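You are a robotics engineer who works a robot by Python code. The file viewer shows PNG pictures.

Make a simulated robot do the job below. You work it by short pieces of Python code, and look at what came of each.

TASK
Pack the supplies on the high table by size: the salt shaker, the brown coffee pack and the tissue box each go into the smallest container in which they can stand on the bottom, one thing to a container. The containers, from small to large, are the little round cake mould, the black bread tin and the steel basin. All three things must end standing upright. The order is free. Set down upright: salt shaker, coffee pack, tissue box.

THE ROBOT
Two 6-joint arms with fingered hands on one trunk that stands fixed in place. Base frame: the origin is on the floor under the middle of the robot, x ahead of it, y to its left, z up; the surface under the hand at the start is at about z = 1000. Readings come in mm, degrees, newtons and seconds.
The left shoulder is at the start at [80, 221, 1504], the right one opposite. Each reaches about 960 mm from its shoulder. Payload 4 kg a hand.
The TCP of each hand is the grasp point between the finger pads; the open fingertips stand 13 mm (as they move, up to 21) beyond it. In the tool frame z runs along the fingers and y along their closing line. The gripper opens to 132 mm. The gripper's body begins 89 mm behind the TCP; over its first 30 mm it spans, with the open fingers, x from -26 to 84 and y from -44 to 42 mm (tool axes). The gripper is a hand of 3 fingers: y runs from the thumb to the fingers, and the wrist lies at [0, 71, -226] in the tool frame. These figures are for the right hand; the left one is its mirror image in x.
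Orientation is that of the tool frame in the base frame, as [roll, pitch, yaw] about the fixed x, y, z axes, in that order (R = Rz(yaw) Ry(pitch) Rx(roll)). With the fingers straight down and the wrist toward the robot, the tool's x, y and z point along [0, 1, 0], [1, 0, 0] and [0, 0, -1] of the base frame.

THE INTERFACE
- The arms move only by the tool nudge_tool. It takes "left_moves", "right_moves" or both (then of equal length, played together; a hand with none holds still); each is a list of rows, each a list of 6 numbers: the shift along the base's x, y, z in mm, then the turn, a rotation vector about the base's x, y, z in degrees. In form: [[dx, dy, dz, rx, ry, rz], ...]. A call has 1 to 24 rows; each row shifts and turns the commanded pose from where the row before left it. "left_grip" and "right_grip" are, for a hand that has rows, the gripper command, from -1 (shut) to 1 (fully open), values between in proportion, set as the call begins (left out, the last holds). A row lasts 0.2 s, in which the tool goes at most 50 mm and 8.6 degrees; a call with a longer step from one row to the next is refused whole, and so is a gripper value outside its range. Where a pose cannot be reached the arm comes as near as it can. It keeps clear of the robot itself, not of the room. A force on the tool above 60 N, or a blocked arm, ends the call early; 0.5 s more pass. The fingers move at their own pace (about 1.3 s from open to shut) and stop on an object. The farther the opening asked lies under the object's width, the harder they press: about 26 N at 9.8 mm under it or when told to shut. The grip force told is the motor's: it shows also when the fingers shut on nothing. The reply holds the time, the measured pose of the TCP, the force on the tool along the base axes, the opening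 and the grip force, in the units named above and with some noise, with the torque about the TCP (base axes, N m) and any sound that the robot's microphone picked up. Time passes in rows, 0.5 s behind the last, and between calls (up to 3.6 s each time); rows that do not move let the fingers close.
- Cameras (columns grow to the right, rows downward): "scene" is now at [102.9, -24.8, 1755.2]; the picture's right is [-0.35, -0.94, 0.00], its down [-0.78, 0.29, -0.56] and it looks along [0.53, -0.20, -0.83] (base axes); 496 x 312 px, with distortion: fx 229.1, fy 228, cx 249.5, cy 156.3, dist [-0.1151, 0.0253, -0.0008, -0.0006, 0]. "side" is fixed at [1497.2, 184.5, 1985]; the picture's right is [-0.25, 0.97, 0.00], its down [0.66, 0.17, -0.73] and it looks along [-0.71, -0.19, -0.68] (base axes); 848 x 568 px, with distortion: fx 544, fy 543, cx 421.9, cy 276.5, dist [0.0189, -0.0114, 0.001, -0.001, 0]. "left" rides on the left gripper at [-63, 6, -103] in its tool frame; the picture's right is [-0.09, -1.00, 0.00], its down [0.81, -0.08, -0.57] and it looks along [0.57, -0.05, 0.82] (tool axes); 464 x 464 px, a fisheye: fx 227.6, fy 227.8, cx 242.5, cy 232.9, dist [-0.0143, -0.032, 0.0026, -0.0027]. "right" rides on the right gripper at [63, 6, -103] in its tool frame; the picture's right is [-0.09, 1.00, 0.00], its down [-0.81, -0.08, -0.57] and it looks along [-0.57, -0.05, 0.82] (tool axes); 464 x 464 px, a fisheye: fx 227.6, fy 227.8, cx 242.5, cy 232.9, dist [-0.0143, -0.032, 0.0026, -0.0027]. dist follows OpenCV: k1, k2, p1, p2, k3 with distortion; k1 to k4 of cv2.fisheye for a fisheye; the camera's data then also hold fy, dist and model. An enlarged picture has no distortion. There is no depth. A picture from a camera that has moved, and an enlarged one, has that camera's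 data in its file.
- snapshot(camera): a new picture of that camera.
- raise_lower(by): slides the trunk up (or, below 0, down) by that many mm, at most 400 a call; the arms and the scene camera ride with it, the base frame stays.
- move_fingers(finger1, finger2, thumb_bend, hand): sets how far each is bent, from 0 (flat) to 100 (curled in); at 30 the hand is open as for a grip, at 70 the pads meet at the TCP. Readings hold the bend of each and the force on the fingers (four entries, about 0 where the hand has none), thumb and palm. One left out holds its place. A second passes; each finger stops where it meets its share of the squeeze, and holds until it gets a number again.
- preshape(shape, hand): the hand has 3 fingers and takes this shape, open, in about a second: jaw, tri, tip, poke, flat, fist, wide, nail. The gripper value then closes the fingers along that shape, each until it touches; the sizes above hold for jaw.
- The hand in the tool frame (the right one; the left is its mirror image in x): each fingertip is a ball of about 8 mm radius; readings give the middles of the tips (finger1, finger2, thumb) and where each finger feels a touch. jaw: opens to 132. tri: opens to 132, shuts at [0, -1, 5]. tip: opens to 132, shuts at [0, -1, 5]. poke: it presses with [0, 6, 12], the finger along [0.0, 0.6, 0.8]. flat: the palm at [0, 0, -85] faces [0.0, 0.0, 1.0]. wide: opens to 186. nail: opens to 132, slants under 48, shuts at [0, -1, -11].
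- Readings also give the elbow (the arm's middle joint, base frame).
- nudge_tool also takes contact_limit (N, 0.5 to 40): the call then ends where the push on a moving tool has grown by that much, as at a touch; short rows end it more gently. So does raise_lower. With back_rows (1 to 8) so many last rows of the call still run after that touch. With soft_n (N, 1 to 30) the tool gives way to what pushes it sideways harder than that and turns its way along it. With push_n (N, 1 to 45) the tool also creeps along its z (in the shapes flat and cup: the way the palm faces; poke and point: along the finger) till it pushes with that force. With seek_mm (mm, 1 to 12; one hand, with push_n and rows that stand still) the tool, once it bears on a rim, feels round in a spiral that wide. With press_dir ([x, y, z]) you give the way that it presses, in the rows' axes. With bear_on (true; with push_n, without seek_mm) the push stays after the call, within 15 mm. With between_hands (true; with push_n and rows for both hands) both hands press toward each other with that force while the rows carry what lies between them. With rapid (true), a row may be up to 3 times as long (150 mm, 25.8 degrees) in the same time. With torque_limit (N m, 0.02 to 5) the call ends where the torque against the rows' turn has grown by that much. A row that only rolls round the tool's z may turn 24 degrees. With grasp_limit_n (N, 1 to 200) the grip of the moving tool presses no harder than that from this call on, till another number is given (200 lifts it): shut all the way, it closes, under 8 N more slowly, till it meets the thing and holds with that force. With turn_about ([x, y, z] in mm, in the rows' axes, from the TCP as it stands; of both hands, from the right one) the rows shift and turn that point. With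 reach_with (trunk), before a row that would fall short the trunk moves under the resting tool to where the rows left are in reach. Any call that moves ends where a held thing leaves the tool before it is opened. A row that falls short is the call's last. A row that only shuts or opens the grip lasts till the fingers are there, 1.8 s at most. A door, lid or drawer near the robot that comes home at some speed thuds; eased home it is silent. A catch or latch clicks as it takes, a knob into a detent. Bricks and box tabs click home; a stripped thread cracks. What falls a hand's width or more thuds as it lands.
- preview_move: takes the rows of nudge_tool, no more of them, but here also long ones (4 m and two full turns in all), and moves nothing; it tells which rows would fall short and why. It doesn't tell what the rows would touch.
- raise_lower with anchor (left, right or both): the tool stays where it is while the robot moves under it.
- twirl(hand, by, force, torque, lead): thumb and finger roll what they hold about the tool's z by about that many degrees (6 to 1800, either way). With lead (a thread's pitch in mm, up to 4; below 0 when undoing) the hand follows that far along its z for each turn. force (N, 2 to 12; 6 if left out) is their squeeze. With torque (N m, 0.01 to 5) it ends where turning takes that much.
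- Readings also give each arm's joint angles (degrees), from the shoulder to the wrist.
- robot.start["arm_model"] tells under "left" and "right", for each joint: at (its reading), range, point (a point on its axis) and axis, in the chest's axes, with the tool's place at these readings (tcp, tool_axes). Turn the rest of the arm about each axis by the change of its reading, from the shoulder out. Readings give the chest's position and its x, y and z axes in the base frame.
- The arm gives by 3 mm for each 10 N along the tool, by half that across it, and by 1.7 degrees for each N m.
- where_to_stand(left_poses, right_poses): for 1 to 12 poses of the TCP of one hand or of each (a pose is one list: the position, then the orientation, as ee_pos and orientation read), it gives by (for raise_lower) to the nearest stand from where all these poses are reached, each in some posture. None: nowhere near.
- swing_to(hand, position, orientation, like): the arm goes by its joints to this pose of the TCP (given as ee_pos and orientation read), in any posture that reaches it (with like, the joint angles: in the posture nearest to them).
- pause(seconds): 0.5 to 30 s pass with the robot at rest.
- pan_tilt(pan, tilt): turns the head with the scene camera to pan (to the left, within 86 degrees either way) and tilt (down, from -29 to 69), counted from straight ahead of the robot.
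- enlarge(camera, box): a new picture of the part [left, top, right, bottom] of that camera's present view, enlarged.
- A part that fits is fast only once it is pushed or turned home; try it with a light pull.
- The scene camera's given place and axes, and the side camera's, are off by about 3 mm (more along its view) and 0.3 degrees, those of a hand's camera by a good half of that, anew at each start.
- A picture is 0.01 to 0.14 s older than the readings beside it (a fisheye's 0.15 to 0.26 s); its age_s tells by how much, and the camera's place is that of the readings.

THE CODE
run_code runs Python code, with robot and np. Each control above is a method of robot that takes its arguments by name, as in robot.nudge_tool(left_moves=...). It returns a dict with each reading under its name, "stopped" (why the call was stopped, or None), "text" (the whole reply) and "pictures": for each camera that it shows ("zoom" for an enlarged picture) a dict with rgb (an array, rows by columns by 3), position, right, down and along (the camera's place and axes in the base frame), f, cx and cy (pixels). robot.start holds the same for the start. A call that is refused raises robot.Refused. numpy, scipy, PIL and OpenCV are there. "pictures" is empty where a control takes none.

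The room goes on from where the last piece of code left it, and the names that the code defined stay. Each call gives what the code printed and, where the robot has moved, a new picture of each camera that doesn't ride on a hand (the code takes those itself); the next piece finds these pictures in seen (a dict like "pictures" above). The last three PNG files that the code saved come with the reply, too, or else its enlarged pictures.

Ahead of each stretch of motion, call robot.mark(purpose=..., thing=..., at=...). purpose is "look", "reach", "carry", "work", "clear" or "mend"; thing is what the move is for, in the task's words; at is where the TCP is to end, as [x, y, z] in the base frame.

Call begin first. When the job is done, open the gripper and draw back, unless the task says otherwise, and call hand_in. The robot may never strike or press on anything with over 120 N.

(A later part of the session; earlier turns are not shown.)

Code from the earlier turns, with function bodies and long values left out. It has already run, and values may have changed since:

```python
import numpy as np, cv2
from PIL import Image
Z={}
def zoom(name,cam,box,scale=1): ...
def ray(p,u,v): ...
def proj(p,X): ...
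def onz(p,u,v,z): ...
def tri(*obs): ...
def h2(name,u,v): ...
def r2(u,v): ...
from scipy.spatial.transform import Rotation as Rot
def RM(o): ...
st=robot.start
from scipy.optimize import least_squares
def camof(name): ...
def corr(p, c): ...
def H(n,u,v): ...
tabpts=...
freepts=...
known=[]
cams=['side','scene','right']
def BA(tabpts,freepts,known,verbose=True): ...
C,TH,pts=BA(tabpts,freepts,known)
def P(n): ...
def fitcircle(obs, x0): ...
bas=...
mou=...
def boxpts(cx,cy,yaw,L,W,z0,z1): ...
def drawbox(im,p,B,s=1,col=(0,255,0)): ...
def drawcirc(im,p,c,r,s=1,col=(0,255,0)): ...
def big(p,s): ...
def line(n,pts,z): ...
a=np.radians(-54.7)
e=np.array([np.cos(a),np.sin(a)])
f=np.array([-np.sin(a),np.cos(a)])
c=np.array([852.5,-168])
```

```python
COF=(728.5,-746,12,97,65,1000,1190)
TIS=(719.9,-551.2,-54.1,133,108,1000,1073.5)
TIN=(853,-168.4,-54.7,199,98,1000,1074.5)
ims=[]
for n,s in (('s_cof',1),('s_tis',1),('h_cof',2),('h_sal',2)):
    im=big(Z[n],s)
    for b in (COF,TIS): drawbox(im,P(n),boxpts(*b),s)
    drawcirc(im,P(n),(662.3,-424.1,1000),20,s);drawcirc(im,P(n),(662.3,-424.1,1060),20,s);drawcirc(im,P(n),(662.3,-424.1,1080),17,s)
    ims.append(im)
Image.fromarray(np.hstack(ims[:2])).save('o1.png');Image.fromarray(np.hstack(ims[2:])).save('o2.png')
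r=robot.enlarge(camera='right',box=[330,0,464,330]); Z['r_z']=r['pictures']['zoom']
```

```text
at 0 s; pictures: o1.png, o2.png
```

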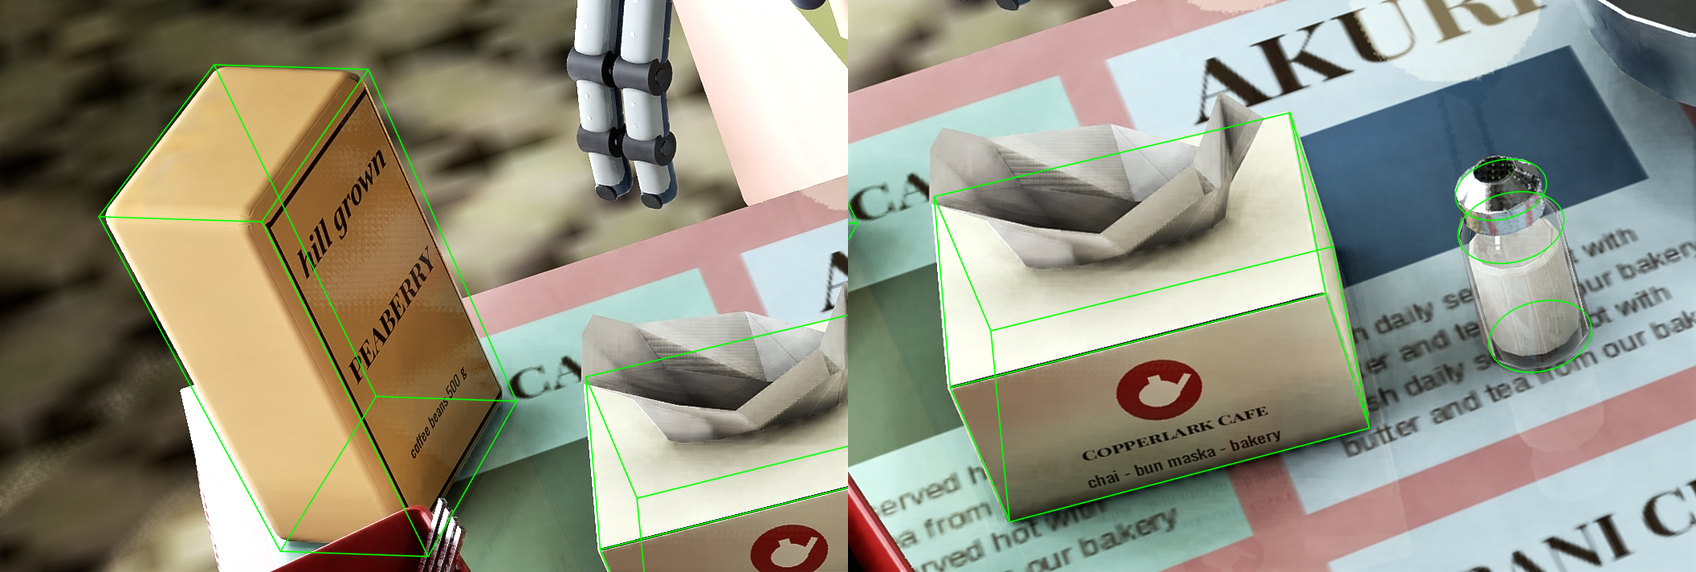

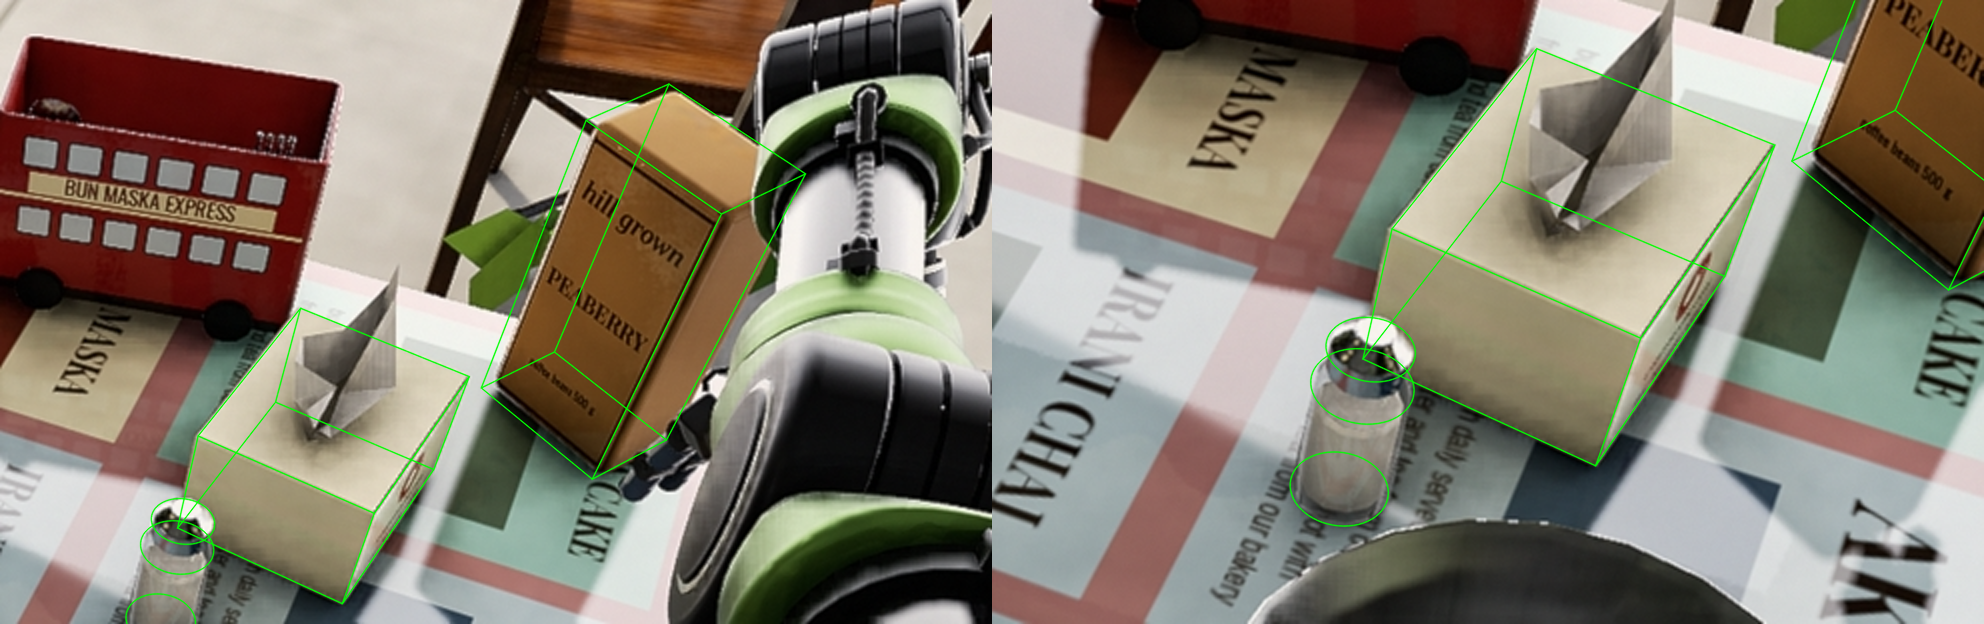

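```python
R0=RM(st['right_orientation']);T0=np.array(st['right_ee_pos'])
def ontoolx(p,u,v,xt,R=R0,T=T0):
    o,d=ray(p,u,v); o=R.T@(o-T); d=R.T@d; return (o+d*(xt-o[0])/d[0]).round(1)
print('finger side cam')
for nm,u,v,xt in [('base',365,245,12),('pip',375,373,22),('dip',378,452,21),('tip',372,497,12)]: print(nm,ontoolx(P('s_rh'),u,v,xt))
print('thumb side cam')
for nm,u,v,xt in [('j1',478,207,0),('j2',522,252,0),('tip',541,278,0)]: print(nm,ontoolx(P('s_rh'),u,v,xt))
print('hand cam')
for nm,u,v,xt in [('base',712,710,12),('pip',790,460,22),('dip',757,382,21),('tip',727,368,12),('in1',672,660,12),('in2',705,560,12),('in3',730,490,12),('in4',722,420,12),('in5',704,372,12),
  ('tbase',270,735,0),('tj1',197,540,10),('tj2',240,468,0),('ttip',246,440,0),('tin1',320,700,0),('tin2',285,610,0),('tin3',265,555,0),('tin4',268,490,0),('tin5',272,440,0)]: print(nm,ontoolx(P('r0'),*H('r',u,v)[1:],xt))
print('tissue tips')
print(tri((P('h_sal'),*H('h',682,-3)[1:]),(P('s_tis'),95,128)))
print(tri((P('h_sal'),*H('h',548,90)[1:]),(P('s_tis'),350,168)),tri((P('h_sal'),*H('h',538,124)[1:]),(P('s_tis'),372,94)),tri((P('h_sal'),*H('h',596,158)[1:]),(P('s_tis'),372,94)),tri((P('h_sal'),*H('h',680,160)[1:]),(P('s_tis'),263,125)),tri((P('h_sal'),*H('h',596,158)[1:]),(P('s_tis'),417,118)))
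print('bus')
print(tri((P('h_cof'),*H('h',340,82)[1:]),(P('s_all'),91,325)),tri((P('h_cof'),*H('h',328,163)[1:]),(P('s_all'),184,283)),tri((P('h_cof'),*H('h',30,37)[1:]),(P('s_all'),166,458)),tri((P('h_cof'),*H('h',275,132)[1:]),(P('s_all'),191,281)))
```

```text
finger side cam
base [ 12.   30.7 -89.3]
pip [ 22.   60.3 -49.6]
dip [ 21.   72.6 -18.8]
tip [12.  74.9  4.8]
thumb side cam
j1 [  0.  -52.2 -48.7]
j2 [  0.  -69.7 -13.2]
tip [  0.  -76.2   5.3]
hand cam
base [ 12.   27.1 -84.5]
pip [ 22.   52.  -51.1]
dip [ 21.   63.1 -20. ]
tip [12.  70.7  7.9]
in1 [ 12.   23.8 -76.4]
in2 [ 12.   33.7 -60.6]
in3 [ 12.   44.9 -45.2]
in4 [ 12.   54.6 -20.9]
in5 [12.  61.7  5.3]
tbase [  0.  -33.2 -81.8]
tj1 [ 10.  -58.  -47.7]
tj2 [  0.  -71.2  -6.7]
ttip [  0.  -77.1   9.5]
tin1 [  0.  -25.8 -74.2]
tin2 [ -0.  -37.4 -56.3]
tin3 [  0.  -47.4 -41.8]
tin4 [  0.  -56.2 -18.4]
tin5 [  0.  -66.    7.5]
tissue tips
(array([ 743.1, -588. , 1142. ]), [3.1, 3.1])
(array([ 720.6, -511.4, 1127.7]), [6.3, 6.3]) (array([ 699.2, -501.8, 1139.8]), [3.7, 3.7]) (array([ 684.6, -517.9, 1126.9]), [0.5, 0.5]) (array([ 691.6, -564.9, 1106.3]), [0.1, 0.1]) (array([ 683.2, -509.7, 1122.7]), [9.5, 9.5])
bus
(array([ 916.8, -647.4, 1136.8]), [0.2, 0.2]) (array([ 847.4, -600. , 1135.9]), [1.1, 1.1]) (array([1028.2, -489.1, 1135.9]), [0.6, 0.6]) (array([ 861.5, -570.8, 1157.1]), [2.6, 2.6])
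at 0 s; pictures: none, as the robot has not moved
```

```python
AM=st['arm_model']['right']
CH=np.array(st['chest position']);CA=np.array(st['chest axes']).T
q0=np.array(AM['at']);AX=np.array(AM['axis']);PT=np.array(AM['point']);RG=np.array(AM['range'])
TA=np.array(AM['tool_axes']).T
def fk(q,full=False):
    R=np.eye(3);t=np.zeros(3);pts=[]
    for i in range(7):
        pts.append(R@PT[i]+t)
        if i==2: continue
        Ri=Rot.from_rotvec(AX[i]/np.linalg.norm(AX[i])*np.radians(q[i]-q0[i])).as_matrix()
        t=t+R@(PT[i]-Ri@PT[i]);R=R@Ri
    p=CH+CA@(R@np.array(AM['tcp'])+t);Rr=CA@R@TA
    if full: return p,Rr,np.array(pts)@CA.T+CH
    return p,Rr
print(fk(q0))
idx=[0,1,3,4,5,6]
def ik(p,R,qi):
    def res(x):
        q=np.zeros(7);q[idx]=x;a,b=fk(q)
        return np.r_[a-p,200*Rot.from_matrix(b@R.T).as_rotvec()]
    lo=RG[idx,0].copy();hi=RG[idx,1].copy();lo[2]=12
    s=least_squares(res,np.clip(np.array(qi)[idx],lo+.01,hi-.01),bounds=(lo,hi))
    q=np.zeros(7);q[idx]=s.x;return q,np.linalg.norm(s.fun)
def ori(yy,t):
    # yy: heading of tool y; t: tilt about tool y (fingers swing toward tool +x of the top-down pose)
    a=np.radians(yy);y=np.array([np.cos(a),np.sin(a),0]);z=np.array([0,0,-1.]);x=np.cross(y,z)
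    t=np.radians(t);z2=z*np.cos(t)+x*np.sin(t);return np.stack([np.cross(y,z2),y,z2],1)
def allik(p,R):
    out=[];rng=np.random.default_rng(0)
    for k in range(14):
        qi=np.array([30,50,0,60,rng.uniform(-160,160),rng.uniform(-110,110),rng.uniform(-170,170)])
        q,e=ik(np.array(p,float),R,qi)
        if e<1 and not any(np.abs(q-o).max()<2 for o in out): out.append(q)
    return np.round(out)
for nm,p,R in [('cof pick',(726,-738,1152),ori(-168,55)),('cof place',(846,-173,1155),ori(-54.7,55)),('salt',(662,-424,1065),ori(-144,0)),('mould',(537,-188,1068),ori(-144,0)),('salt',(662,-424,1065),ori(-110,0)),('mould',(537,-188,1068),ori(-110,0)),('tis',(720,-551,1057),ori(-144,8)),('basin',(462,-382,1075),ori(-144,8))]:
    print(nm,R[:,2].round(2),allik(p,R).tolist())
```

```text
(array([ 524.78628, -680.6    , 1086.02656]), array([[ 1.01020000e-04,  1.00001836e+00,  2.00000000e-03],
       [ 1.00000000e+00, -1.00000000e-04,  3.00000000e-04],
       [ 2.99660000e-04,  2.00000000e-03, -1.00001836e+00]]))
cof pick [ 0.17 -0.8  -0.57] [[33.0, 47.0, 0.0, 50.0, 1.0, -33.0, 113.0]]
cof place [ 0.67  0.47 -0.57] [[10.0, 53.0, 0.0, 38.0, -116.0, 92.0, -155.0], [10.0, 53.0, 0.0, 38.0, 64.0, -92.0, 25.0]]
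salt [ 0.  0. -1.] [[25.0, 35.0, 0.0, 74.0, 34.0, -87.0, 124.0], [25.0, 35.0, 0.0, 74.0, -146.0, 87.0, -56.0]]
mould [ 0.  0. -1.] [[1.0, 9.0, 0.0, 115.0, 23.0, -89.0, 149.0], [1.0, 9.0, 0.0, 115.0, -157.0, 89.0, -31.0]]
salt [ 0.  0. -1.] [[26.0, 42.0, 0.0, 61.0, -139.0, 104.0, -86.0], [26.0, 42.0, 0.0, 61.0, 41.0, -104.0, 94.0]]
mould [ 0.  0. -1.] [[5.0, 13.0, 0.0, 108.0, 40.0, -105.0, 122.0], [5.0, 13.0, 0.0, 108.0, -140.0, 105.0, -58.0]]
tis [ 0.08 -0.11 -0.99] [[32.0, 52.0, 0.0, 40.0, 36.0, -72.0, 104.0], [32.0, 52.0, 0.0, 40.0, -144.0, 72.0, -76.0]]
basin [ 0.08 -0.11 -0.99] [[30.0, 3.0, 0.0, 123.0, 33.0, -99.0, 124.0], [30.0, 3.0, 0.0, 123.0, -147.0, 99.0, -56.0]]
at 0 s; pictures: none, as the robot has not moved
```

```python
from scipy.interpolate import CubicSpline, PchipInterpolator
last=dict(st)
def pose(): return np.array(last['right_ee_pos'],float),RM(last['right_orientation'])
def torows(poses,p0,R0):
    rows=[]
    for p,R in poses:
        rows.append([float(v) for v in np.r_[p-p0,np.degrees(Rot.from_matrix(R@R0.T).as_rotvec())]]);p0,R0=p,R
    return rows
def path(keys,vmax=42,wmax=8.2,n=None,ease=True,end_ease=True):
    # keys: [x,y,z,yy,t]; smooth curve, timed by speed limits
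    K=np.array(keys,float)
    d=np.array([max(np.linalg.norm(b[:3]-a[:3])/vmax,np.hypot(*(b[3:]-a[3:]))/wmax,1e-3) for a,b in zip(K[:-1],K[1:])])
    s=np.r_[0,np.cumsum(d)];f=PchipInterpolator(s,K)
    ss=np.linspace(0,s[-1],600);Q=f(ss);dq=np.diff(Q,axis=0)
    c=np.r_[0,np.cumsum(np.maximum(np.linalg.norm(dq[:,:3],axis=1)/vmax,np.hypot(dq[:,3],dq[:,4])/wmax))]
    a=[.4,.75] if ease else []; b=[.75,.45,.2] if end_ease else []
    m=max(int(np.ceil(c[-1]-sum(a)-sum(b))),0) if n is None else n-len(a)-len(b)
    w=np.array(a+[1]*m+b);u=np.cumsum(w)/w.sum()*c[-1]
    Q=f(np.interp(u,c,ss))
    return [(k[:3],ori(k[3],k[4])) for k in Q]
def sdbox(X,b):
    cx,cy,yaw,L,W,z0,z1=b;a=np.radians(yaw);d=X-[cx,cy,(z0+z1)/2]
    l=np.c_[d[:,0]*np.cos(a)+d[:,1]*np.sin(a),-d[:,0]*np.sin(a)+d[:,1]*np.cos(a),d[:,2]]
    q=np.abs(l)-[L/2,W/2,(z1-z0)/2];return np.linalg.norm(np.maximum(q,0),axis=1)+np.minimum(q.max(1),0)
def sdcyl(X,c):
    cx,cy,r,z0,z1=c;q=np.c_[np.hypot(X[:,0]-cx,X[:,1]-cy)-r,np.abs(X[:,2]-(z0+z1)/2)-(z1-z0)/2]
    return np.linalg.norm(np.maximum(q,0),axis=1)+np.minimum(q.max(1),0)
def sdring(X,c):
    cx,cy,r,z0,z1=c;q=np.c_[np.abs(np.hypot(X[:,0]-cx,X[:,1]-cy)-r)-2,np.abs(X[:,2]-(z0+z1)/2)-(z1-z0)/2]
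    return np.linalg.norm(np.maximum(q,0),axis=1)+np.minimum(q.max(1),0)
COF=(728,-746.5,12,96,62,1000,1190)
OBS={'cof':(sdbox,COF),'tis':(sdbox,TIS),'tuft':(sdbox,(719.9,-551.2,-54.1,115,50,1070,1142)),'tin':(sdbox,TIN),'bus':(sdbox,(938,-544,55,195,90,1000,1160)),
     'salt':(sdcyl,(662.3,-424.1,20,1000,1090)),'basin':(sdring,(461.8,-382.3,108,1000,1090)),'mould':(sdring,(537,-188.5,41,1000,1045)),'table':(sdbox,(700,-400,45,900,900,900,1000))}
def handsph(w=132):
    h=w/2+8;S=[]
    for x,sg in((12,1),(-12,1),(0,-1)):
        J=np.array([[x,28*sg,-90],[x,sg*(55-(74-h)*.3),-49],[x,sg*(68-(74-h)*.65),-17],[x,sg*h,8]])
        for a,b in zip(J[:-1],J[1:]):
            for t in (0,.5): S.append([*(a+(b-a)*t),10])
        S.append([*J[-1],8])
    S+=[[0,0,-120,38],[0,20,-150,40],[0,45,-190,45],[45,6,-110,18],[66,6,-106,22]]
    return np.array(S)
def check(poses,w=132,held=None,skip=(),qi=None,every=1):
    q=np.array(last['right_joint angles']) if qi is None else qi;S=handsph(w)
    for i,(p,R) in enumerate(poses):
        q,e=ik(p,R,q);_,_,pts=fk(q,True)
        X=np.vstack([S[:,:3]@R.T+p,np.linspace(pts[3],pts[5],8)]);r=np.r_[S[:,3],[60]*8]
        d={k:(f(X,b)-r).min() for k,(f,b) in OBS.items() if k not in skip};k=min(d,key=d.get);s=''
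        if held is not None:
            Y=held@R.T+p;d2={k:f(Y,b).min() for k,(f,b) in OBS.items() if k not in skip};k2=min(d2,key=d2.get);s=f'held {k2} {d2[k2]:.0f}'
        if i%every==0 or i==len(poses)-1: print(i,p.round(),q[idx].round(),f'e{e:.1f}',k,f'{d[k]:.0f}',s)
    return q
Rc=ori(-168,55); Gc=np.array([728,-746.5,1150])-9*Rc[:,2]; Pc=Gc-70*Rc[:,2]
print(Gc,Pc)
p0,R0=pose()
pl=path([[*p0,0,0],[560,-655,1175,-40,20],[630,-635,1225,-105,42],[*Pc,-168,55]],wmax=8.5,n=24)
check(pl)
rows=torows(pl,p0,R0);print(np.linalg.norm(np.array(rows)[:,3:],axis=1).max())
print(robot.preview_move(right_moves=rows)['text'])
```

```text
[ 726.46719842 -739.28873554 1155.16218793] [ 714.54540836 -683.20112307 1195.31253847]
0 [ 531. -678. 1093.] [  42.   69.   12.  -25. -113.  -43.] e2.8 cof 69 
1 [ 535. -674. 1108.] [  43.   71.   12.  -20. -115.  -40.] e9.1 cof 67 
2 [ 540. -669. 1127.] [  44.   72.   12.  -14. -115.  -36.] e29.1 cof 64 
3 [ 546. -664. 1145.] [  46.   72.   12.   -6. -115.  -31.] e46.1 cof 61 
4 [ 552. -660. 1160.] [  47.   73.   12.    2. -115.  -23.] e58.0 cof 58 
5 [ 558. -656. 1172.] [  48.   73.   12.   10. -115.  -15.] e63.6 cof 53 
6 [ 565. -653. 1182.] [  49.   74.   12.   19. -115.   -6.] e63.0 cof 49 
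7 [ 572. -649. 1191.] [  49.   74.   12.   27. -115.    2.] e58.0 cof 45 
8 [ 580. -646. 1199.] [  50.   74.   12.   35. -115.   10.] e49.9 cof 44 
9 [ 588. -643. 1206.] [  51.   75.   12.   41. -115.   17.] e41.5 cof 44 
10 [ 597. -640. 1213.] [  51.   75.   12.   46. -115.   23.] e38.5 cof 47 
11 [ 606. -638. 1219.] [  52.   75.   12.   50. -115.   27.] e45.9 cof 50 
12 [ 615. -636. 1222.] [  51.   47.   71.   60. -115.   55.] e0.2 cof 53 
13 [ 624. -635. 1225.] [  50.   43.   77.   59. -108.   61.] e0.0 cof 55 
14 [ 634. -635. 1225.] [  48.   40.   82.   56. -101.   66.] e0.0 cof 57 
15 [ 644. -637. 1224.] [ 46.  38.  85.  52. -93.  71.] e0.0 cof 57 
16 [ 654. -641. 1223.] [ 44.  36.  88.  47. -86.  75.] e0.0 cof 56 
17 [ 665. -646. 1220.] [ 41.  34.  89.  41. -78.  80.] e0.0 cof 54 
18 [ 675. -653. 1217.] [ 39.  34.  88.  33. -70.  86.] e0.0 cof 51 
19 [ 687. -661. 1212.] [ 36.  34.  85.  24. -62.  93.] e0.0 cof 45 
20 [ 698. -669. 1206.] [ 33.  36.  81.  14. -55. 102.] e0.0 cof 39 
21 [ 707. -677. 1201.] [ 31.  38.  76.   5. -50. 110.] e0.0 cof 33 
22 [ 712. -681. 1197.] [ 30.  39.  72.  -1. -48. 115.] e0.0 cof 28 
23 [ 715. -683. 1195.] [ 29.  40.  70.  -4. -46. 118.] e0.0 cof 27 
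8.249668451742064
right hand would fall short: row 2, 3, 4, 5, 6, 7, 8, 9, 10, 11, 12, 13, 14, 15, 16, 17, 20, 22, 24 (row 2: joint 5 at its end (1 is at the shoulder); short by 8.0 mm and 3.0 degrees; another posture of the arm reaches the last pose; with reach_with the robot looks for a place from which the rows are in reach)
right fingertips at the last pose, as now bent (base frame): [[642.0, -709.0, 1203.0], [639.0, -696.0, 1183.0], [786.0, -671.0, 1194.0]]
at 0 s; pictures: scene, side
```

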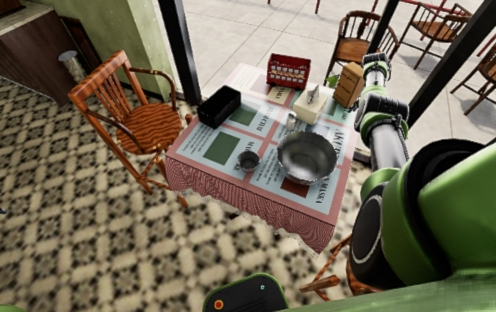

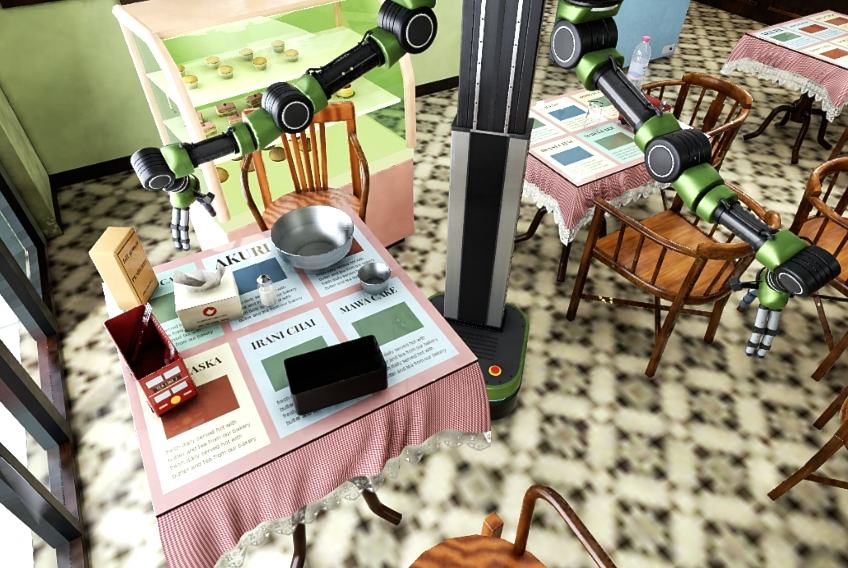

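```python
def ikpos(p,q):
    def res(x):
        qq=q.copy();qq[[0,1,3]]=x;return fk(qq)[0]-p
    s=least_squares(res,np.clip(q[[0,1,3]],[-100,-60,20.1],[100,120,146]),bounds=([-107,-66,20],[107,124,147]))
    qq=q.copy();qq[[0,1,3]]=s.x;return qq,np.linalg.norm(s.fun)
def retime(Ps,Rs,p0,R0,vmax=42,wmax=8.3,n=None,a=(.5,),b=(.7,.35)):
    from scipy.spatial.transform import Slerp
    Ps=np.array(Ps);Rs=Rot.from_matrix(np.array(Rs))
    c=np.r_[0,np.cumsum(np.maximum(np.linalg.norm(np.diff(Ps,axis=0),axis=1)/vmax,np.degrees((Rs[1:]*Rs[:-1].inv()).magnitude())/wmax))]
    m=max(int(np.ceil(c[-1]-sum(a)-sum(b))),0) if n is None else n-len(a)-len(b)
    w=np.array(list(a)+[1]*m+list(b));u=np.minimum(np.cumsum(w)/w.sum()*c[-1],c[-1])
    sl=Slerp(c,Rs)
    return [(np.array([np.interp(x,c,Ps[:,k]) for k in range(3)]),sl(x).as_matrix()) for x in u],c[-1]
qe,_=ik(Pc,Rc,[29,40,0,70,-4,-46,118])
off0=p0-fk(q0)[0]
B=np.array([p0,[540,-660,1190],[640,-625,1240],Pc])
Ps=[];Rs=[];q=q0.copy()
for s in np.linspace(0,1,60):
    p=(1-s)**3*B[0]+3*(1-s)**2*s*B[1]+3*(1-s)*s*s*B[2]+s**3*B[3]
    q[4:]=q0[4:]+(qe[4:]-q0[4:])*s
    q,e=ikpos(p-off0*(1-s),q)
    a,b=fk(q);Ps.append(a+off0*(1-s));Rs.append(b)
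Rs[0]=R0;Rs[-1]=Rc
pl,c=retime(Ps,Rs,p0,R0);print(c,len(pl))
check(pl)
rows=torows(pl,p0,R0);print(np.linalg.norm(np.array(rows)[:,3:],axis=1).max())
if len(rows)<=24: print(robot.preview_move(right_moves=rows)['text'])
```

```text
23.65751719581735 26
0 [ 538. -687. 1087.] [  41.   69.   12.  -27. -110.  -40.] e1.0 cof 59 
1 [ 557. -699. 1088.] [  40.   69.   12.  -26. -106.  -32.] e1.0 cof 38 
2 [ 575. -710. 1090.] [  40.   69.   12.  -25. -103.  -25.] e0.9 cof 19 
3 [ 594. -719. 1093.] [  39.   69.   12.  -24. -100.  -17.] e0.8 cof -1 
4 [ 612. -727. 1098.] [ 38.  69.  12. -22. -96.  -9.] e0.7 cof -14 
5 [ 629. -732. 1104.] [ 37.  70.  12. -21. -93.  -1.] e0.6 cof -26 
6 [ 645. -735. 1110.] [ 36.  70.  12. -20. -89.   7.] e0.5 cof -35 
7 [ 660. -737. 1117.] [ 35.  70.  12. -19. -86.  15.] e0.4 cof -35 
8 [ 674. -737. 1125.] [ 34.  70.  12. -18. -83.  23.] e0.3 cof -27 
9 [ 686. -735. 1133.] [ 33.  70.  12. -17. -80.  30.] e0.2 cof -14 
10 [ 697. -733. 1140.] [ 32.  70.  12. -16. -76.  38.] e0.1 cof -5 
11 [ 706. -730. 1147.] [ 31.  70.  12. -15. -73.  45.] e0.0 cof 6 
12 [ 714. -727. 1154.] [ 30.  69.  15. -14. -71.  53.] e0.0 cof 15 
13 [ 721. -723. 1160.] [ 30.  69.  16. -13. -69.  60.] e0.0 cof 15 
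14 [ 727. -719. 1166.] [ 29.  69.  16. -11. -66.  67.] e0.0 cof 15 
15 [ 732. -716. 1170.] [ 29.  69.  17. -10. -63.  74.] e0.0 cof 15 
16 [ 736. -713. 1174.] [ 29.  69.  18.  -9. -61.  81.] e0.0 cof 15 
17 [ 739. -710. 1177.] [ 29.  69.  18.  -8. -58.  87.] e0.0 cof 18 
18 [ 742. -708. 1179.] [ 29.  69.  19.  -7. -56.  94.] e0.0 cof 15 
19 [ 744. -707. 1180.] [ 29.  69.  19.  -6. -53. 101.] e0.0 cof 9 
20 [ 746. -707. 1180.] [ 29.  69.  19.  -5. -51. 107.] e0.0 cof 2 
21 [ 747. -707. 1180.] [ 29.  69.  20.  -4. -48. 114.] e0.0 cof -6 
22 [ 748. -707. 1179.] [ 30.  60.  37.  -3. -49. 115.] e0.0 cof -5 
23 [ 748. -707. 1179.] [ 30.  53.  47.  -3. -44. 117.] e0.0 cof -6 
24 [ 748. -708. 1179.] [ 30.  49.  51.  -3. -40. 118.] e0.0 cof -10 
25 [ 748. -708. 1179.] [ 30.  48.  53.  -4. -37. 118.] e0.0 cof -10 
7.998264469461649
at 0 s; pictures: none, as the robot has not moved
```

```python
from scipy.optimize import minimize
AXn=AX/np.maximum(np.linalg.norm(AX,axis=1,keepdims=True),1e-9)
def fkv(Q):
    n=len(Q);R=np.tile(np.eye(3),(n,1,1));t=np.zeros((n,3));pts=[]
    for i in range(7):
        pts.append(R@PT[i]+t)
        if i==2: continue
        Ri=Rot.from_rotvec(np.radians(Q[:,i]-q0[i])[:,None]*AXn[i]).as_matrix()
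        t=t+np.einsum('nij,nj->ni',R,PT[i]-Ri@PT[i]);R=R@Ri
    return CH+(R@np.array(AM['tcp'])+t)@CA.T,CA@R@TA,np.stack(pts,1)@CA.T+CH
def bez(qa,qb,x,n):
    s=np.linspace(0,1,n)[:,None];D=np.zeros((3,7));D[:,idx]=x.reshape(3,6)
    return qa+(qb-qa)*s+4*s*(1-s)**3*D[0]+6*s*s*(1-s)**2*D[1]+4*s**3*(1-s)*D[2]
def optpath(qa,qb,w=132,clear=30,skip=()):
    S=handsph(w)
    def res(x):
        Q=bez(qa,qb,x,25);p,R,pts=fkv(Q)
        X=(np.einsum('nij,kj->nki',R,S[:,:3])+p[:,None]);r=S[:,3]
        d=np.min([(f(X.reshape(-1,3),b).reshape(25,-1)-r).min(1) for k,(f,b) in OBS.items() if k not in skip],0)
        Rr=Rot.from_matrix(R)
        return np.r_[np.diff(p,axis=0).ravel()*.5,np.degrees((Rr[1:]*Rr[:-1].inv()).as_rotvec()).ravel()*2,np.maximum(clear-d,0)*2,np.maximum(np.minimum(qa[3],30)+np.linspace(0,10,25)-Q[:,3],0)*3,np.maximum(-np.minimum(qa[5],-108)*-1-Q[:,5],0)*0,np.maximum(-115.6+np.linspace(0,25,25)-Q[:,5],0)*3,x*.03]
    s=least_squares(res,np.zeros(18),max_nfev=60)
    return bez(qa,qb,s.x,80)
Q=optpath(q0,qe,clear=32)
Ps,Rs,_=fkv(Q);Ps=Ps+off0*np.linspace(1,0,80)[:,None];Rs[0]=R0;Rs[-1]=Rc
pl,c=retime(Ps,Rs,p0,R0);print(c,len(pl))
check(pl)
rows=torows(pl,p0,R0);print(np.linalg.norm(np.array(rows)[:,3:],axis=1).max())
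if len(rows)<=24: print(robot.preview_move(right_moves=rows)['text'])
```

```text
20.560288245337908 23
0 [ 534. -684. 1083.] [  42.   68.   13.  -25. -110.  -41.] e0.0 cof 64 
1 [ 544. -691. 1082.] [  43.   67.   17.  -20. -111.  -35.] e0.0 cof 52 
2 [ 553. -698. 1082.] [  44.   66.   19.  -15. -110.  -29.] e0.0 cof 43 
3 [ 562. -705. 1082.] [  45.   65.   22.  -10. -110.  -22.] e0.0 cof 33 
4 [ 570. -712. 1084.] [  45.   63.   25.   -5. -110.  -16.] e0.0 cof 30 
5 [ 579. -719. 1087.] [  46.   62.   28.   -1. -109.   -9.] e0.0 cof 29 
6 [ 588. -725. 1091.] [  46.   60.   32.    4. -108.   -2.] e0.0 cof 29 
7 [ 597. -730. 1096.] [  46.   58.   36.    8. -106.    5.] e0.0 cof 29 
8 [ 607. -733. 1102.] [  46.   57.   40.   12. -104.   13.] e0.0 cof 30 
9 [ 617. -735. 1109.] [  46.   55.   44.   15. -102.   20.] e0.0 cof 30 
10 [ 627. -735. 1117.] [  46.   52.   49.   18. -100.   27.] e0.0 cof 30 
11 [ 637. -733. 1126.] [ 45.  50.  53.  20. -96.  35.] e0.0 cof 31 
12 [ 646. -729. 1135.] [ 44.  48.  58.  21. -93.  42.] e0.0 cof 31 
13 [ 655. -724. 1145.] [ 43.  46.  62.  22. -89.  50.] e0.0 cof 32 
14 [ 663. -718. 1154.] [ 41.  45.  65.  22. -85.  57.] e0.0 cof 32 
15 [ 670. -711. 1163.] [ 40.  43.  68.  21. -80.  65.] e0.0 cof 34 
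16 [ 677. -704. 1171.] [ 38.  42.  71.  20. -75.  73.] e0.0 tuft 32 
17 [ 683. -698. 1179.] [ 36.  41.  73.  18. -70.  80.] e0.0 tuft 32 
18 [ 689. -692. 1185.] [ 35.  40.  74.  14. -65.  89.] e0.0 cof 36 
19 [ 696. -688. 1190.] [ 33.  39.  74.  10. -59.  97.] e0.0 cof 34 
20 [ 704. -684. 1193.] [ 31.  40.  73.   4. -53. 107.] e0.0 cof 31 
21 [ 711. -683. 1195.] [ 30.  40.  71.  -1. -49. 114.] e0.0 cof 28 
22 [ 715. -683. 1195.] [ 29.  40.  70.  -4. -46. 118.] e0.0 cof 27 
7.918776650589865
every row is in reach
right fingertips at the last pose, as now bent (base frame): [[642.0, -709.0, 1203.0], [639.0, -696.0, 1183.0], [786.0, -671.0, 1193.0]]
at 0 s; pictures: scene, side
```

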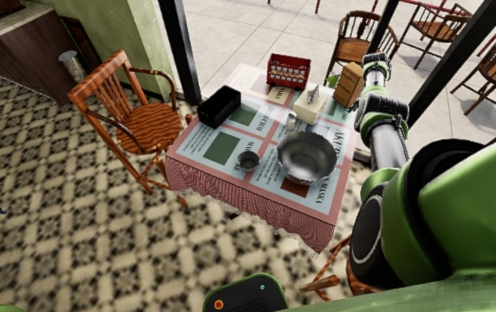

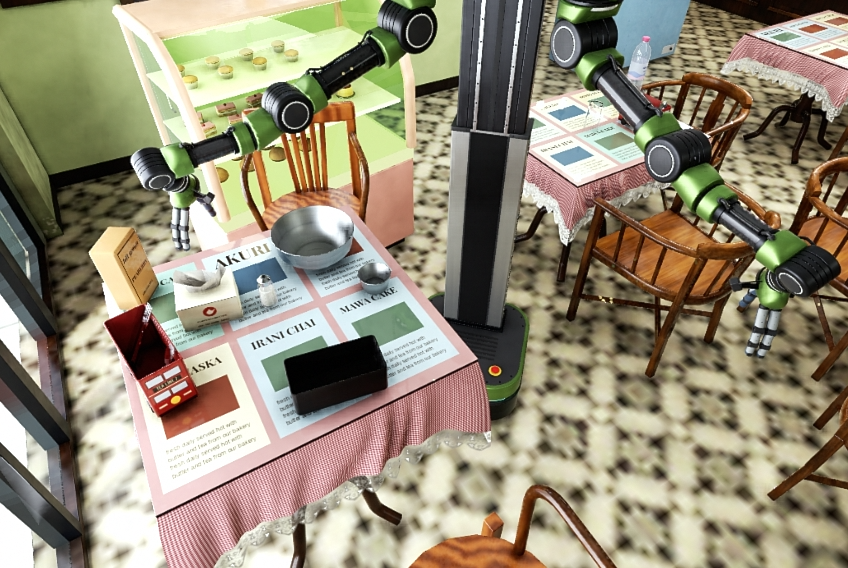

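```python
Q=optpath(q0,qe,clear=np.r_[[48]*17,np.linspace(48,26,8)])
Ps,Rs,_=fkv(Q);Ps=Ps+off0*np.linspace(1,0,80)[:,None];Rs[0]=R0;Rs[-1]=Rc
pl,c=retime(Ps,Rs,p0,R0,n=24);print(c,len(pl))
check(pl,every=2)
rows=torows(pl,p0,R0);wm=np.linalg.norm(np.array(rows)[:,3:],axis=1).max()
pv=robot.preview_move(right_moves=rows)['text'];print(wm,pv)
def show(r):
    global last
    last=r
    print({k:r.get(k) for k in ('stopped','time_s','right_ee_pos','right_orientation','right_force','right_ft_torque','right_grip_width','right_grasp_force','right_finger forces','right_fingertips','right_joint angles','chest position')})
    for l in r['text'].split('\n'):
        if 'sound' in l or 'touch' in l: print(l)
if wm<8.6 and 'every row is in reach' in pv:
    robot.mark(purpose='reach',thing='brown coffee pack',at=[float(v) for v in Gc])
    show(robot.nudge_tool(right_moves=rows))
    cmd=pl[-1]
    Z['r1']=robot.snapshot(camera='right')['pictures']['right']
    im=big(Z['r1'],2);drawbox(im,P('r1'),boxpts(*COF),2);Image.fromarray(im).save('r1.png')
```

```text
21.889148744669587 24
0 [ 531. -688. 1084.] [  42.   66.   17.  -26. -112.  -42.] e0.0 table 66 
2 [ 541. -713. 1083.] [  43.   62.   26.  -22. -113.  -28.] e0.0 cof 51 
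4 [ 555. -732. 1088.] [  43.   59.   33.  -17. -111.  -13.] e0.0 cof 47 
6 [ 571. -742. 1096.] [  42.   56.   40.  -13. -109.    3.] e0.0 cof 45 
8 [ 587. -744. 1105.] [  41.   52.   47.   -9. -105.   18.] e0.0 cof 45 
10 [ 601. -739. 1114.] [  39.   49.   54.   -5. -100.   34.] e0.0 cof 47 
12 [ 612. -729. 1123.] [ 38.  45.  61.  -2. -95.  49.] e0.0 cof 51 
14 [ 622. -716. 1132.] [ 36.  42.  66.  -0. -88.  63.] e0.0 cof 48 
16 [ 634. -705. 1141.] [ 34.  40.  70.   0. -79.  77.] e0.0 cof 44 
18 [ 651. -695. 1153.] [ 33.  38.  72.   0. -70.  91.] e0.0 tuft 38 
20 [ 677. -688. 1170.] [ 31.  39.  72.  -1. -59. 104.] e0.0 cof 30 
22 [ 707. -684. 1190.] [ 30.  40.  71.  -3. -49. 116.] e0.0 cof 26 
23 [ 715. -683. 1195.] [ 29.  40.  70.  -4. -46. 118.] e0.0 cof 27 
8.056694864718198 every row is in reach
right fingertips at the last pose, as now bent (base frame): [[642.0, -709.0, 1203.0], [639.0, -696.0, 1183.0], [786.0, -671.0, 1193.0]]
{'stopped': None, 'time_s': 6.0, 'right_ee_pos': [711.9, -683.4, 1194.4], 'right_orientation': [179.4, -54.9, -77.5], 'right_force': [-1.3, 0.4, 0.0], 'right_ft_torque': [-0.01, -0.02, 0.0], 'right_grip_width': 132.0, 'right_grasp_force': 0.0, 'right_finger forces': [0.0, 0.0, 0.1, 0.1, 0.0, 0.1], 'right_fingertips': [[11.3, 73.8, 5.2], [-11.3, 74.2, 5.2], [-0.3, -74.9, 3.4]], 'right_joint angles': [29.7, 39.3, 0.0, 72.1, -3.2, -47.6, 117.5], 'chest position': [4.8, 1.5, 1503.5]}
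at 6 s; pictures: scene, side, r1.png
```

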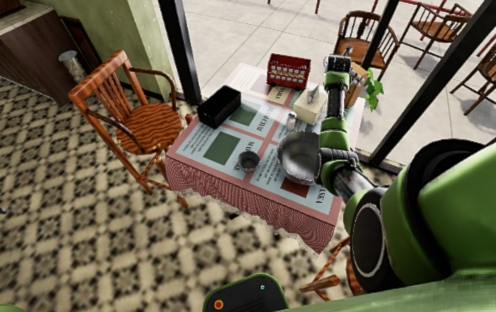

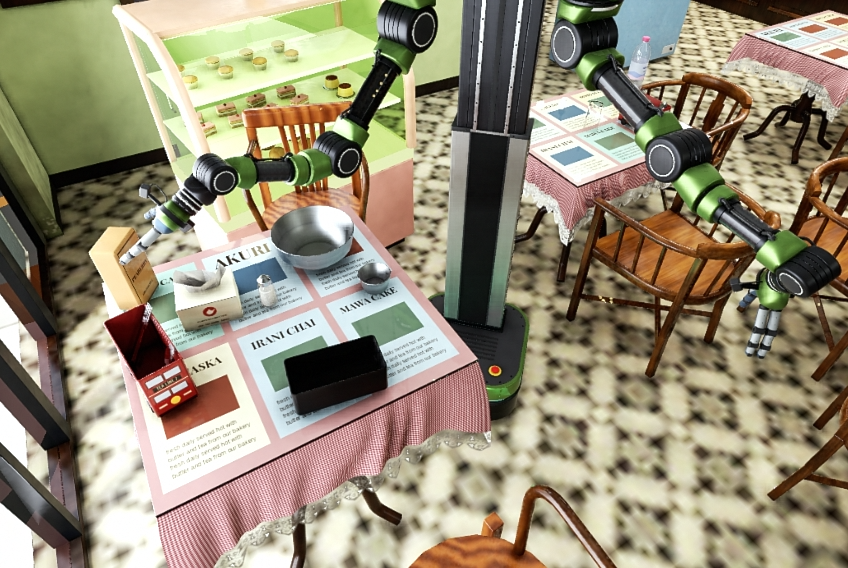

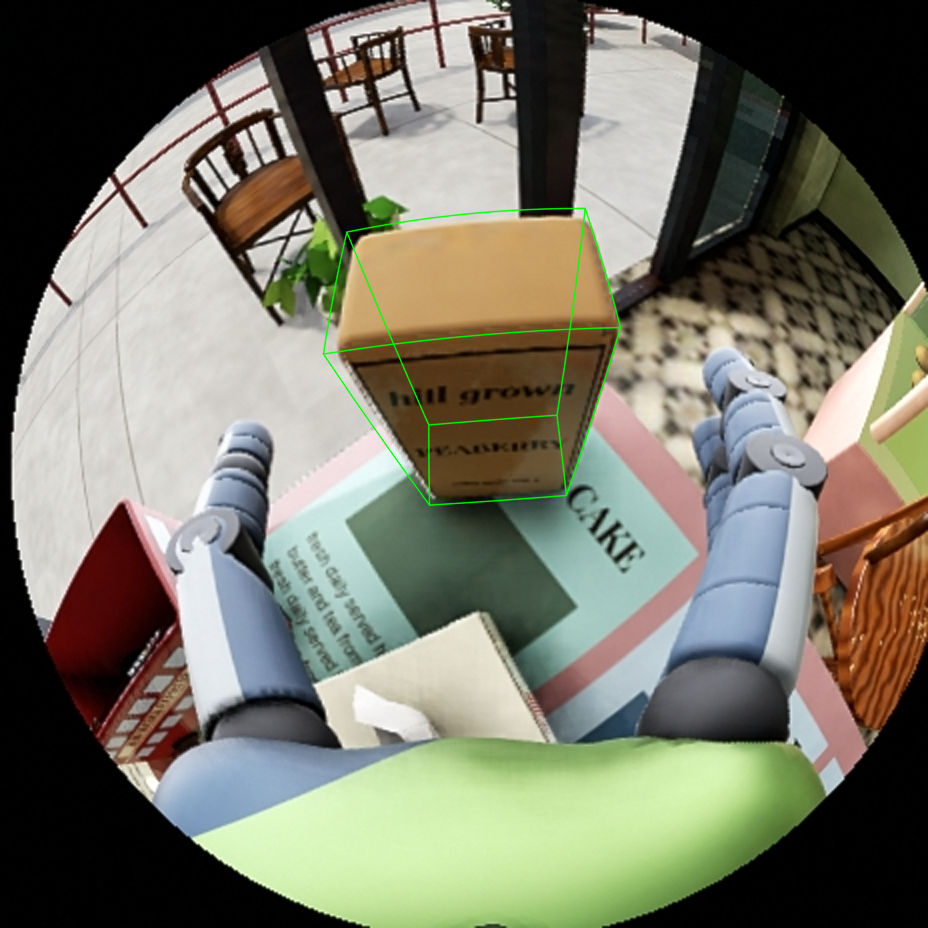

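```python
def linrows(d,w,rv=(0,0,0)):
    w=np.array(w,float);w=w/w.sum();return [[float(v) for v in np.r_[np.array(d)*k,np.array(rv)*k]] for k in w]
COF=(727,-747,12,94,62,1000,1190);OBS['cof']=(sdbox,COF)
Gc=np.array([727,-747,1150])-9*Rc[:,2]
p,R=pose()
rv=np.degrees(Rot.from_matrix(Rc@R.T).as_rotvec())
robot.mark(purpose='reach',thing='brown coffee pack',at=[float(v) for v in Gc])
show(robot.nudge_tool(right_moves=linrows(Gc-p,[.6,1,1,1,.7,.35],rv)))
if last['stopped'] is None and np.linalg.norm(last['right_force'])<4:
    show(robot.nudge_tool(right_moves=[[0]*6],right_grip=-1))
Z['r2']=robot.snapshot(camera='right')['pictures']['right']
im=big(Z['r2'],2);drawbox(im,P('r2'),boxpts(*COF),2);Image.fromarray(im).save('r2.png')
p=zoom('s_cof2','side',[60,190,240,320]);im=big(p,1);drawbox(im,P('s_cof2'),boxpts(*COF));Image.fromarray(im).save('s2.png')
```

```text
{'stopped': None, 'time_s': 7.7, 'right_ee_pos': [725.2, -738.8, 1156.4], 'right_orientation': [-180.0, -55.2, -78.1], 'right_force': [-0.6, -0.3, -0.9], 'right_ft_torque': [0.0, -0.05, 0.01], 'right_grip_width': 132.0, 'right_grasp_force': 0.0, 'right_finger forces': [0.1, 0.1, 0.1, 0.1, 0.0, 0.0], 'right_fingertips': [[11.3, 73.8, 5.2], [-11.3, 74.2, 5.2], [-0.3, -74.9, 3.4]], 'right_joint angles': [33.5, 45.8, 0.0, 53.4, 1.7, -35.0, 112.4], 'chest position': [4.8, 1.3, 1503.5]}
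{'stopped': None, 'time_s': 10.6, 'right_ee_pos': [725.1, -740.2, 1155.3], 'right_orientation': [179.9, -55.2, -78.0], 'right_force': [1.1, -0.5, 0.0], 'right_ft_torque': [-0.01, 0.01, 0.02], 'right_grip_width': 91.9, 'right_grasp_force': 26.4, 'right_finger forces': [12.8, 13.0, 0.1, 0.0, 26.5, 0.0], 'right_fingertips': [[11.7, 54.6, 4.9], [-11.8, 55.1, 5.3], [-0.3, -54.1, 4.0]], 'right_joint angles': [33.5, 45.8, 0.0, 53.3, 1.6, -35.1, 112.4], 'chest position': [5.4, 1.7, 1503.4]}
right_touch: [[11.5, 50.2, 4.5], [-11.7, 50.0, 5.5], [-0.1, -48.9, 4.2]]
s_cof2 {'f': 2395.1, 'cx': 1613.3, 'cy': 380.6} (572, 848, 3)
at 11 s; pictures: scene, side, r2.png, s2.png
```

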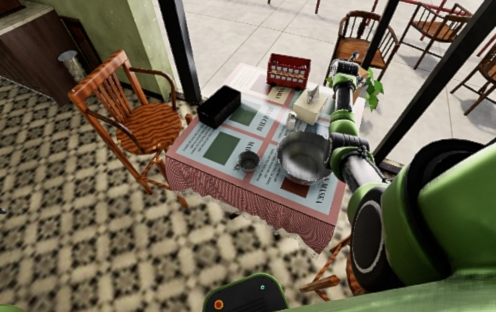

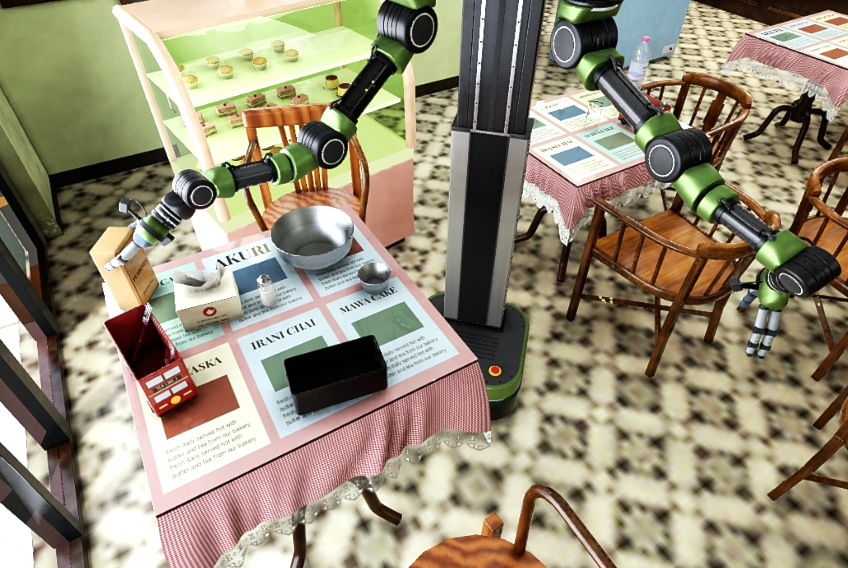

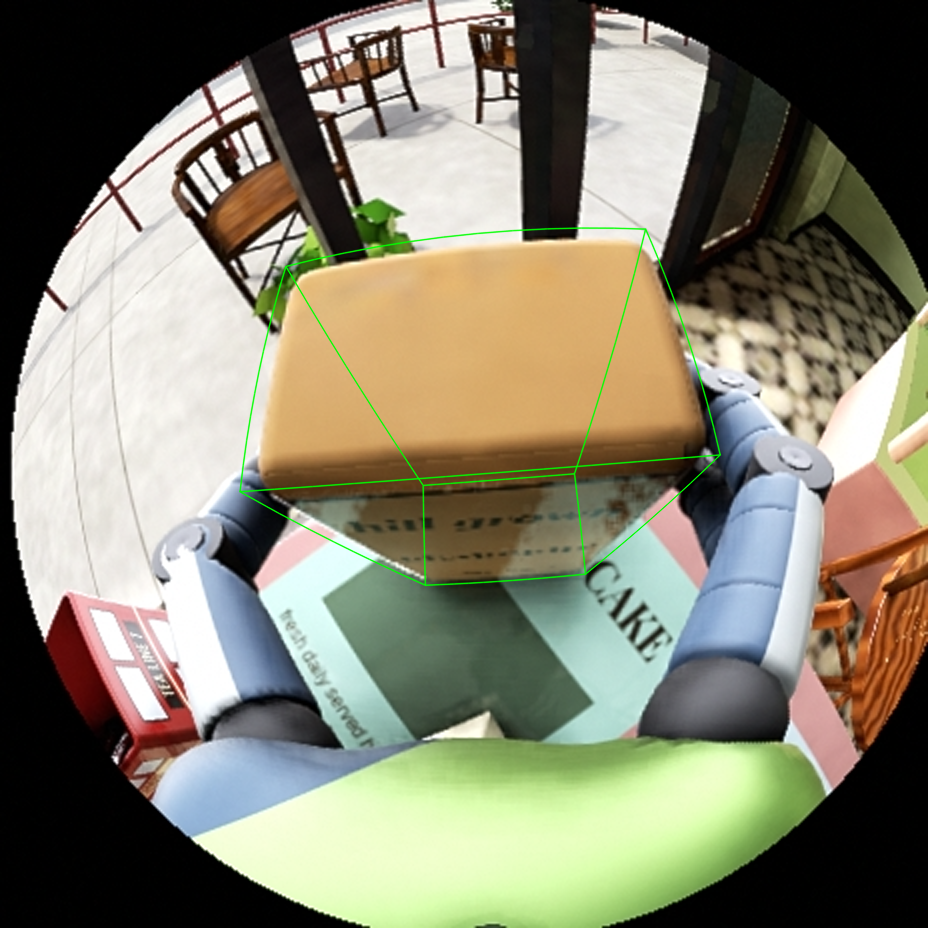

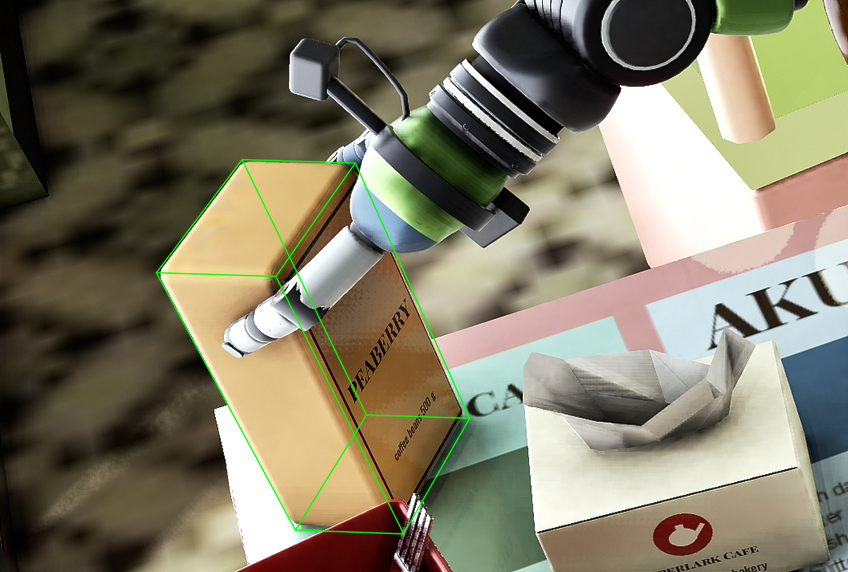

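```python
_hs=handsph
def handsph(w=132): return np.vstack([_hs(w),[[-45,10,-135,20],[55,6,-135,20]]])
p,R=pose()
def boxcloud(b):
    B=boxpts(*b);out=[]
    for i,j in [(0,1),(1,2),(2,3),(3,0),(4,5),(5,6),(6,7),(7,4),(0,4),(1,5),(2,6),(3,7)]: out.append(np.linspace(B[i],B[j],7))
    return np.vstack(out)
heldc=(boxcloud(COF)-p)@R; cofc=(np.array([727,-747,1000.])-p)@R
print(cofc)
Rt=ori(-54.7,55); Tt=np.array([848,-161.5,1003])-Rt@cofc; print(Tt)
keys=[[*p,-168,55],[723,-736,1235,-168,55],[722,-690,1330,-158,55],[745,-480,1352,-112,55],[815,-240,1315,-65,55],[Tt[0],Tt[1],1262,-54.7,55]]
pl=path(keys,vmax=43,wmax=8,n=24)
check(pl,w=92,held=heldc,skip=('cof',))
rows=torows(pl,p,R);A=np.array(rows);print(np.linalg.norm(A[:,:3],axis=1).round(),np.linalg.norm(A[:,3:],axis=1).round(1))
print(robot.preview_move(right_moves=rows)['text'])
```

```text
[-123.50297561   -0.60947067   94.4170724 ]
[ 843.04440279 -165.75553282 1158.32312287]
0 [ 725. -740. 1170.] [ 33.  47.  53.   2. -36. 112.] e0.0 tuft 57 held table 15
1 [ 724. -739. 1198.] [ 33.  47.  57.   1. -41. 113.] e0.0 tuft 83 held table 42
2 [ 723. -736. 1235.] [ 33.  48.  61.   1. -46. 113.] e0.0 tuft 118 held tis 75
3 [ 723. -728. 1270.] [ 33.  49.  66.   2. -52. 112.] e0.0 basin 137 held tis 78
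4 [ 722. -713. 1304.] [ 33.  49.  72.   6. -58. 109.] e0.0 basin 139 held tuft 70
5 [ 722. -689. 1330.] [ 33.  49.  78.  11. -64. 105.] e0.0 basin 135 held tuft 54
6 [ 723. -658. 1338.] [ 32.  46.  84.  16. -69. 100.] e0.0 basin 124 held tuft 42
7 [ 726. -627. 1343.] [ 32.  45.  89.  22. -73.  97.] e0.0 basin 117 held tuft 46
8 [ 729. -596. 1347.] [ 31.  44.  92.  28. -77.  93.] e0.0 basin 111 held tuft 49
9 [ 733. -565. 1349.] [ 31.  43.  94.  33. -80.  90.] e0.0 basin 107 held tuft 52
10 [ 737. -534. 1351.] [ 30.  42.  96.  38. -83.  87.] e0.0 basin 105 held tuft 53
11 [ 742. -502. 1352.] [ 29.  42.  97.  42. -86.  84.] e0.0 basin 103 held tuft 54
12 [ 747. -469. 1352.] [ 28.  42.  97.  47. -89.  82.] e0.0 basin 103 held tuft 55
13 [ 754. -436. 1350.] [ 27.  42.  96.  51. -91.  79.] e0.0 basin 104 held tuft 57
14 [ 762. -403. 1347.] [ 26.  43.  94.  55. -94.  76.] e0.0 basin 106 held tuft 71
15 [ 772. -370. 1343.] [ 24.  44.  91.  58. -95.  72.] e0.0 basin 110 held tuft 96
16 [ 783. -335. 1338.] [ 22.  45.  87.  61. -97.  68.] e0.0 basin 115 held tin 119
17 [ 794. -301. 1331.] [ 19.  46.  83.  63. -99.  64.] e0.0 basin 123 held tin 104
18 [ 806. -267. 1323.] [  17.   48.   77.   65. -100.   59.] e0.0 basin 133 held tin 93
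19 [ 817. -233. 1313.] [  15.   50.   72.   66. -101.   55.] e0.0 basin 143 held tin 83
20 [ 828. -203. 1295.] [  12.   52.   65.   66. -100.   49.] e0.0 basin 152 held tin 65
21 [ 836. -183. 1278.] [  11.   53.   60.   66. -100.   45.] e0.0 basin 159 held tin 48
22 [ 841. -171. 1267.] [ 10.  54.  56.  65. -99.  42.] e0.0 basin 164 held tin 37
23 [ 843. -166. 1262.] [ 10.  54.  55.  65. -99.  41.] e0.0 tin 165 held tin 32
[15. 28. 37. 37. 37. 36. 32. 31. 31. 31. 32. 32. 33. 34. 34. 35. 36. 37.
 37. 37. 37. 28. 17.  7.] [0.2 0.  0.  1.5 3.3 5.5 6.9 6.9 6.9 6.9 6.9 6.9 6.9 6.9 6.9 6.9 6.9 6.6
 6.1 5.5 4.4 2.7 1.5 0.6]
every row is in reach
right fingertips at the last pose, as now bent (base frame): [[884.0, -204.0, 1270.0], [873.0, -211.0, 1250.0], [815.0, -119.0, 1261.0]]
at 11 s; pictures: scene, side
```

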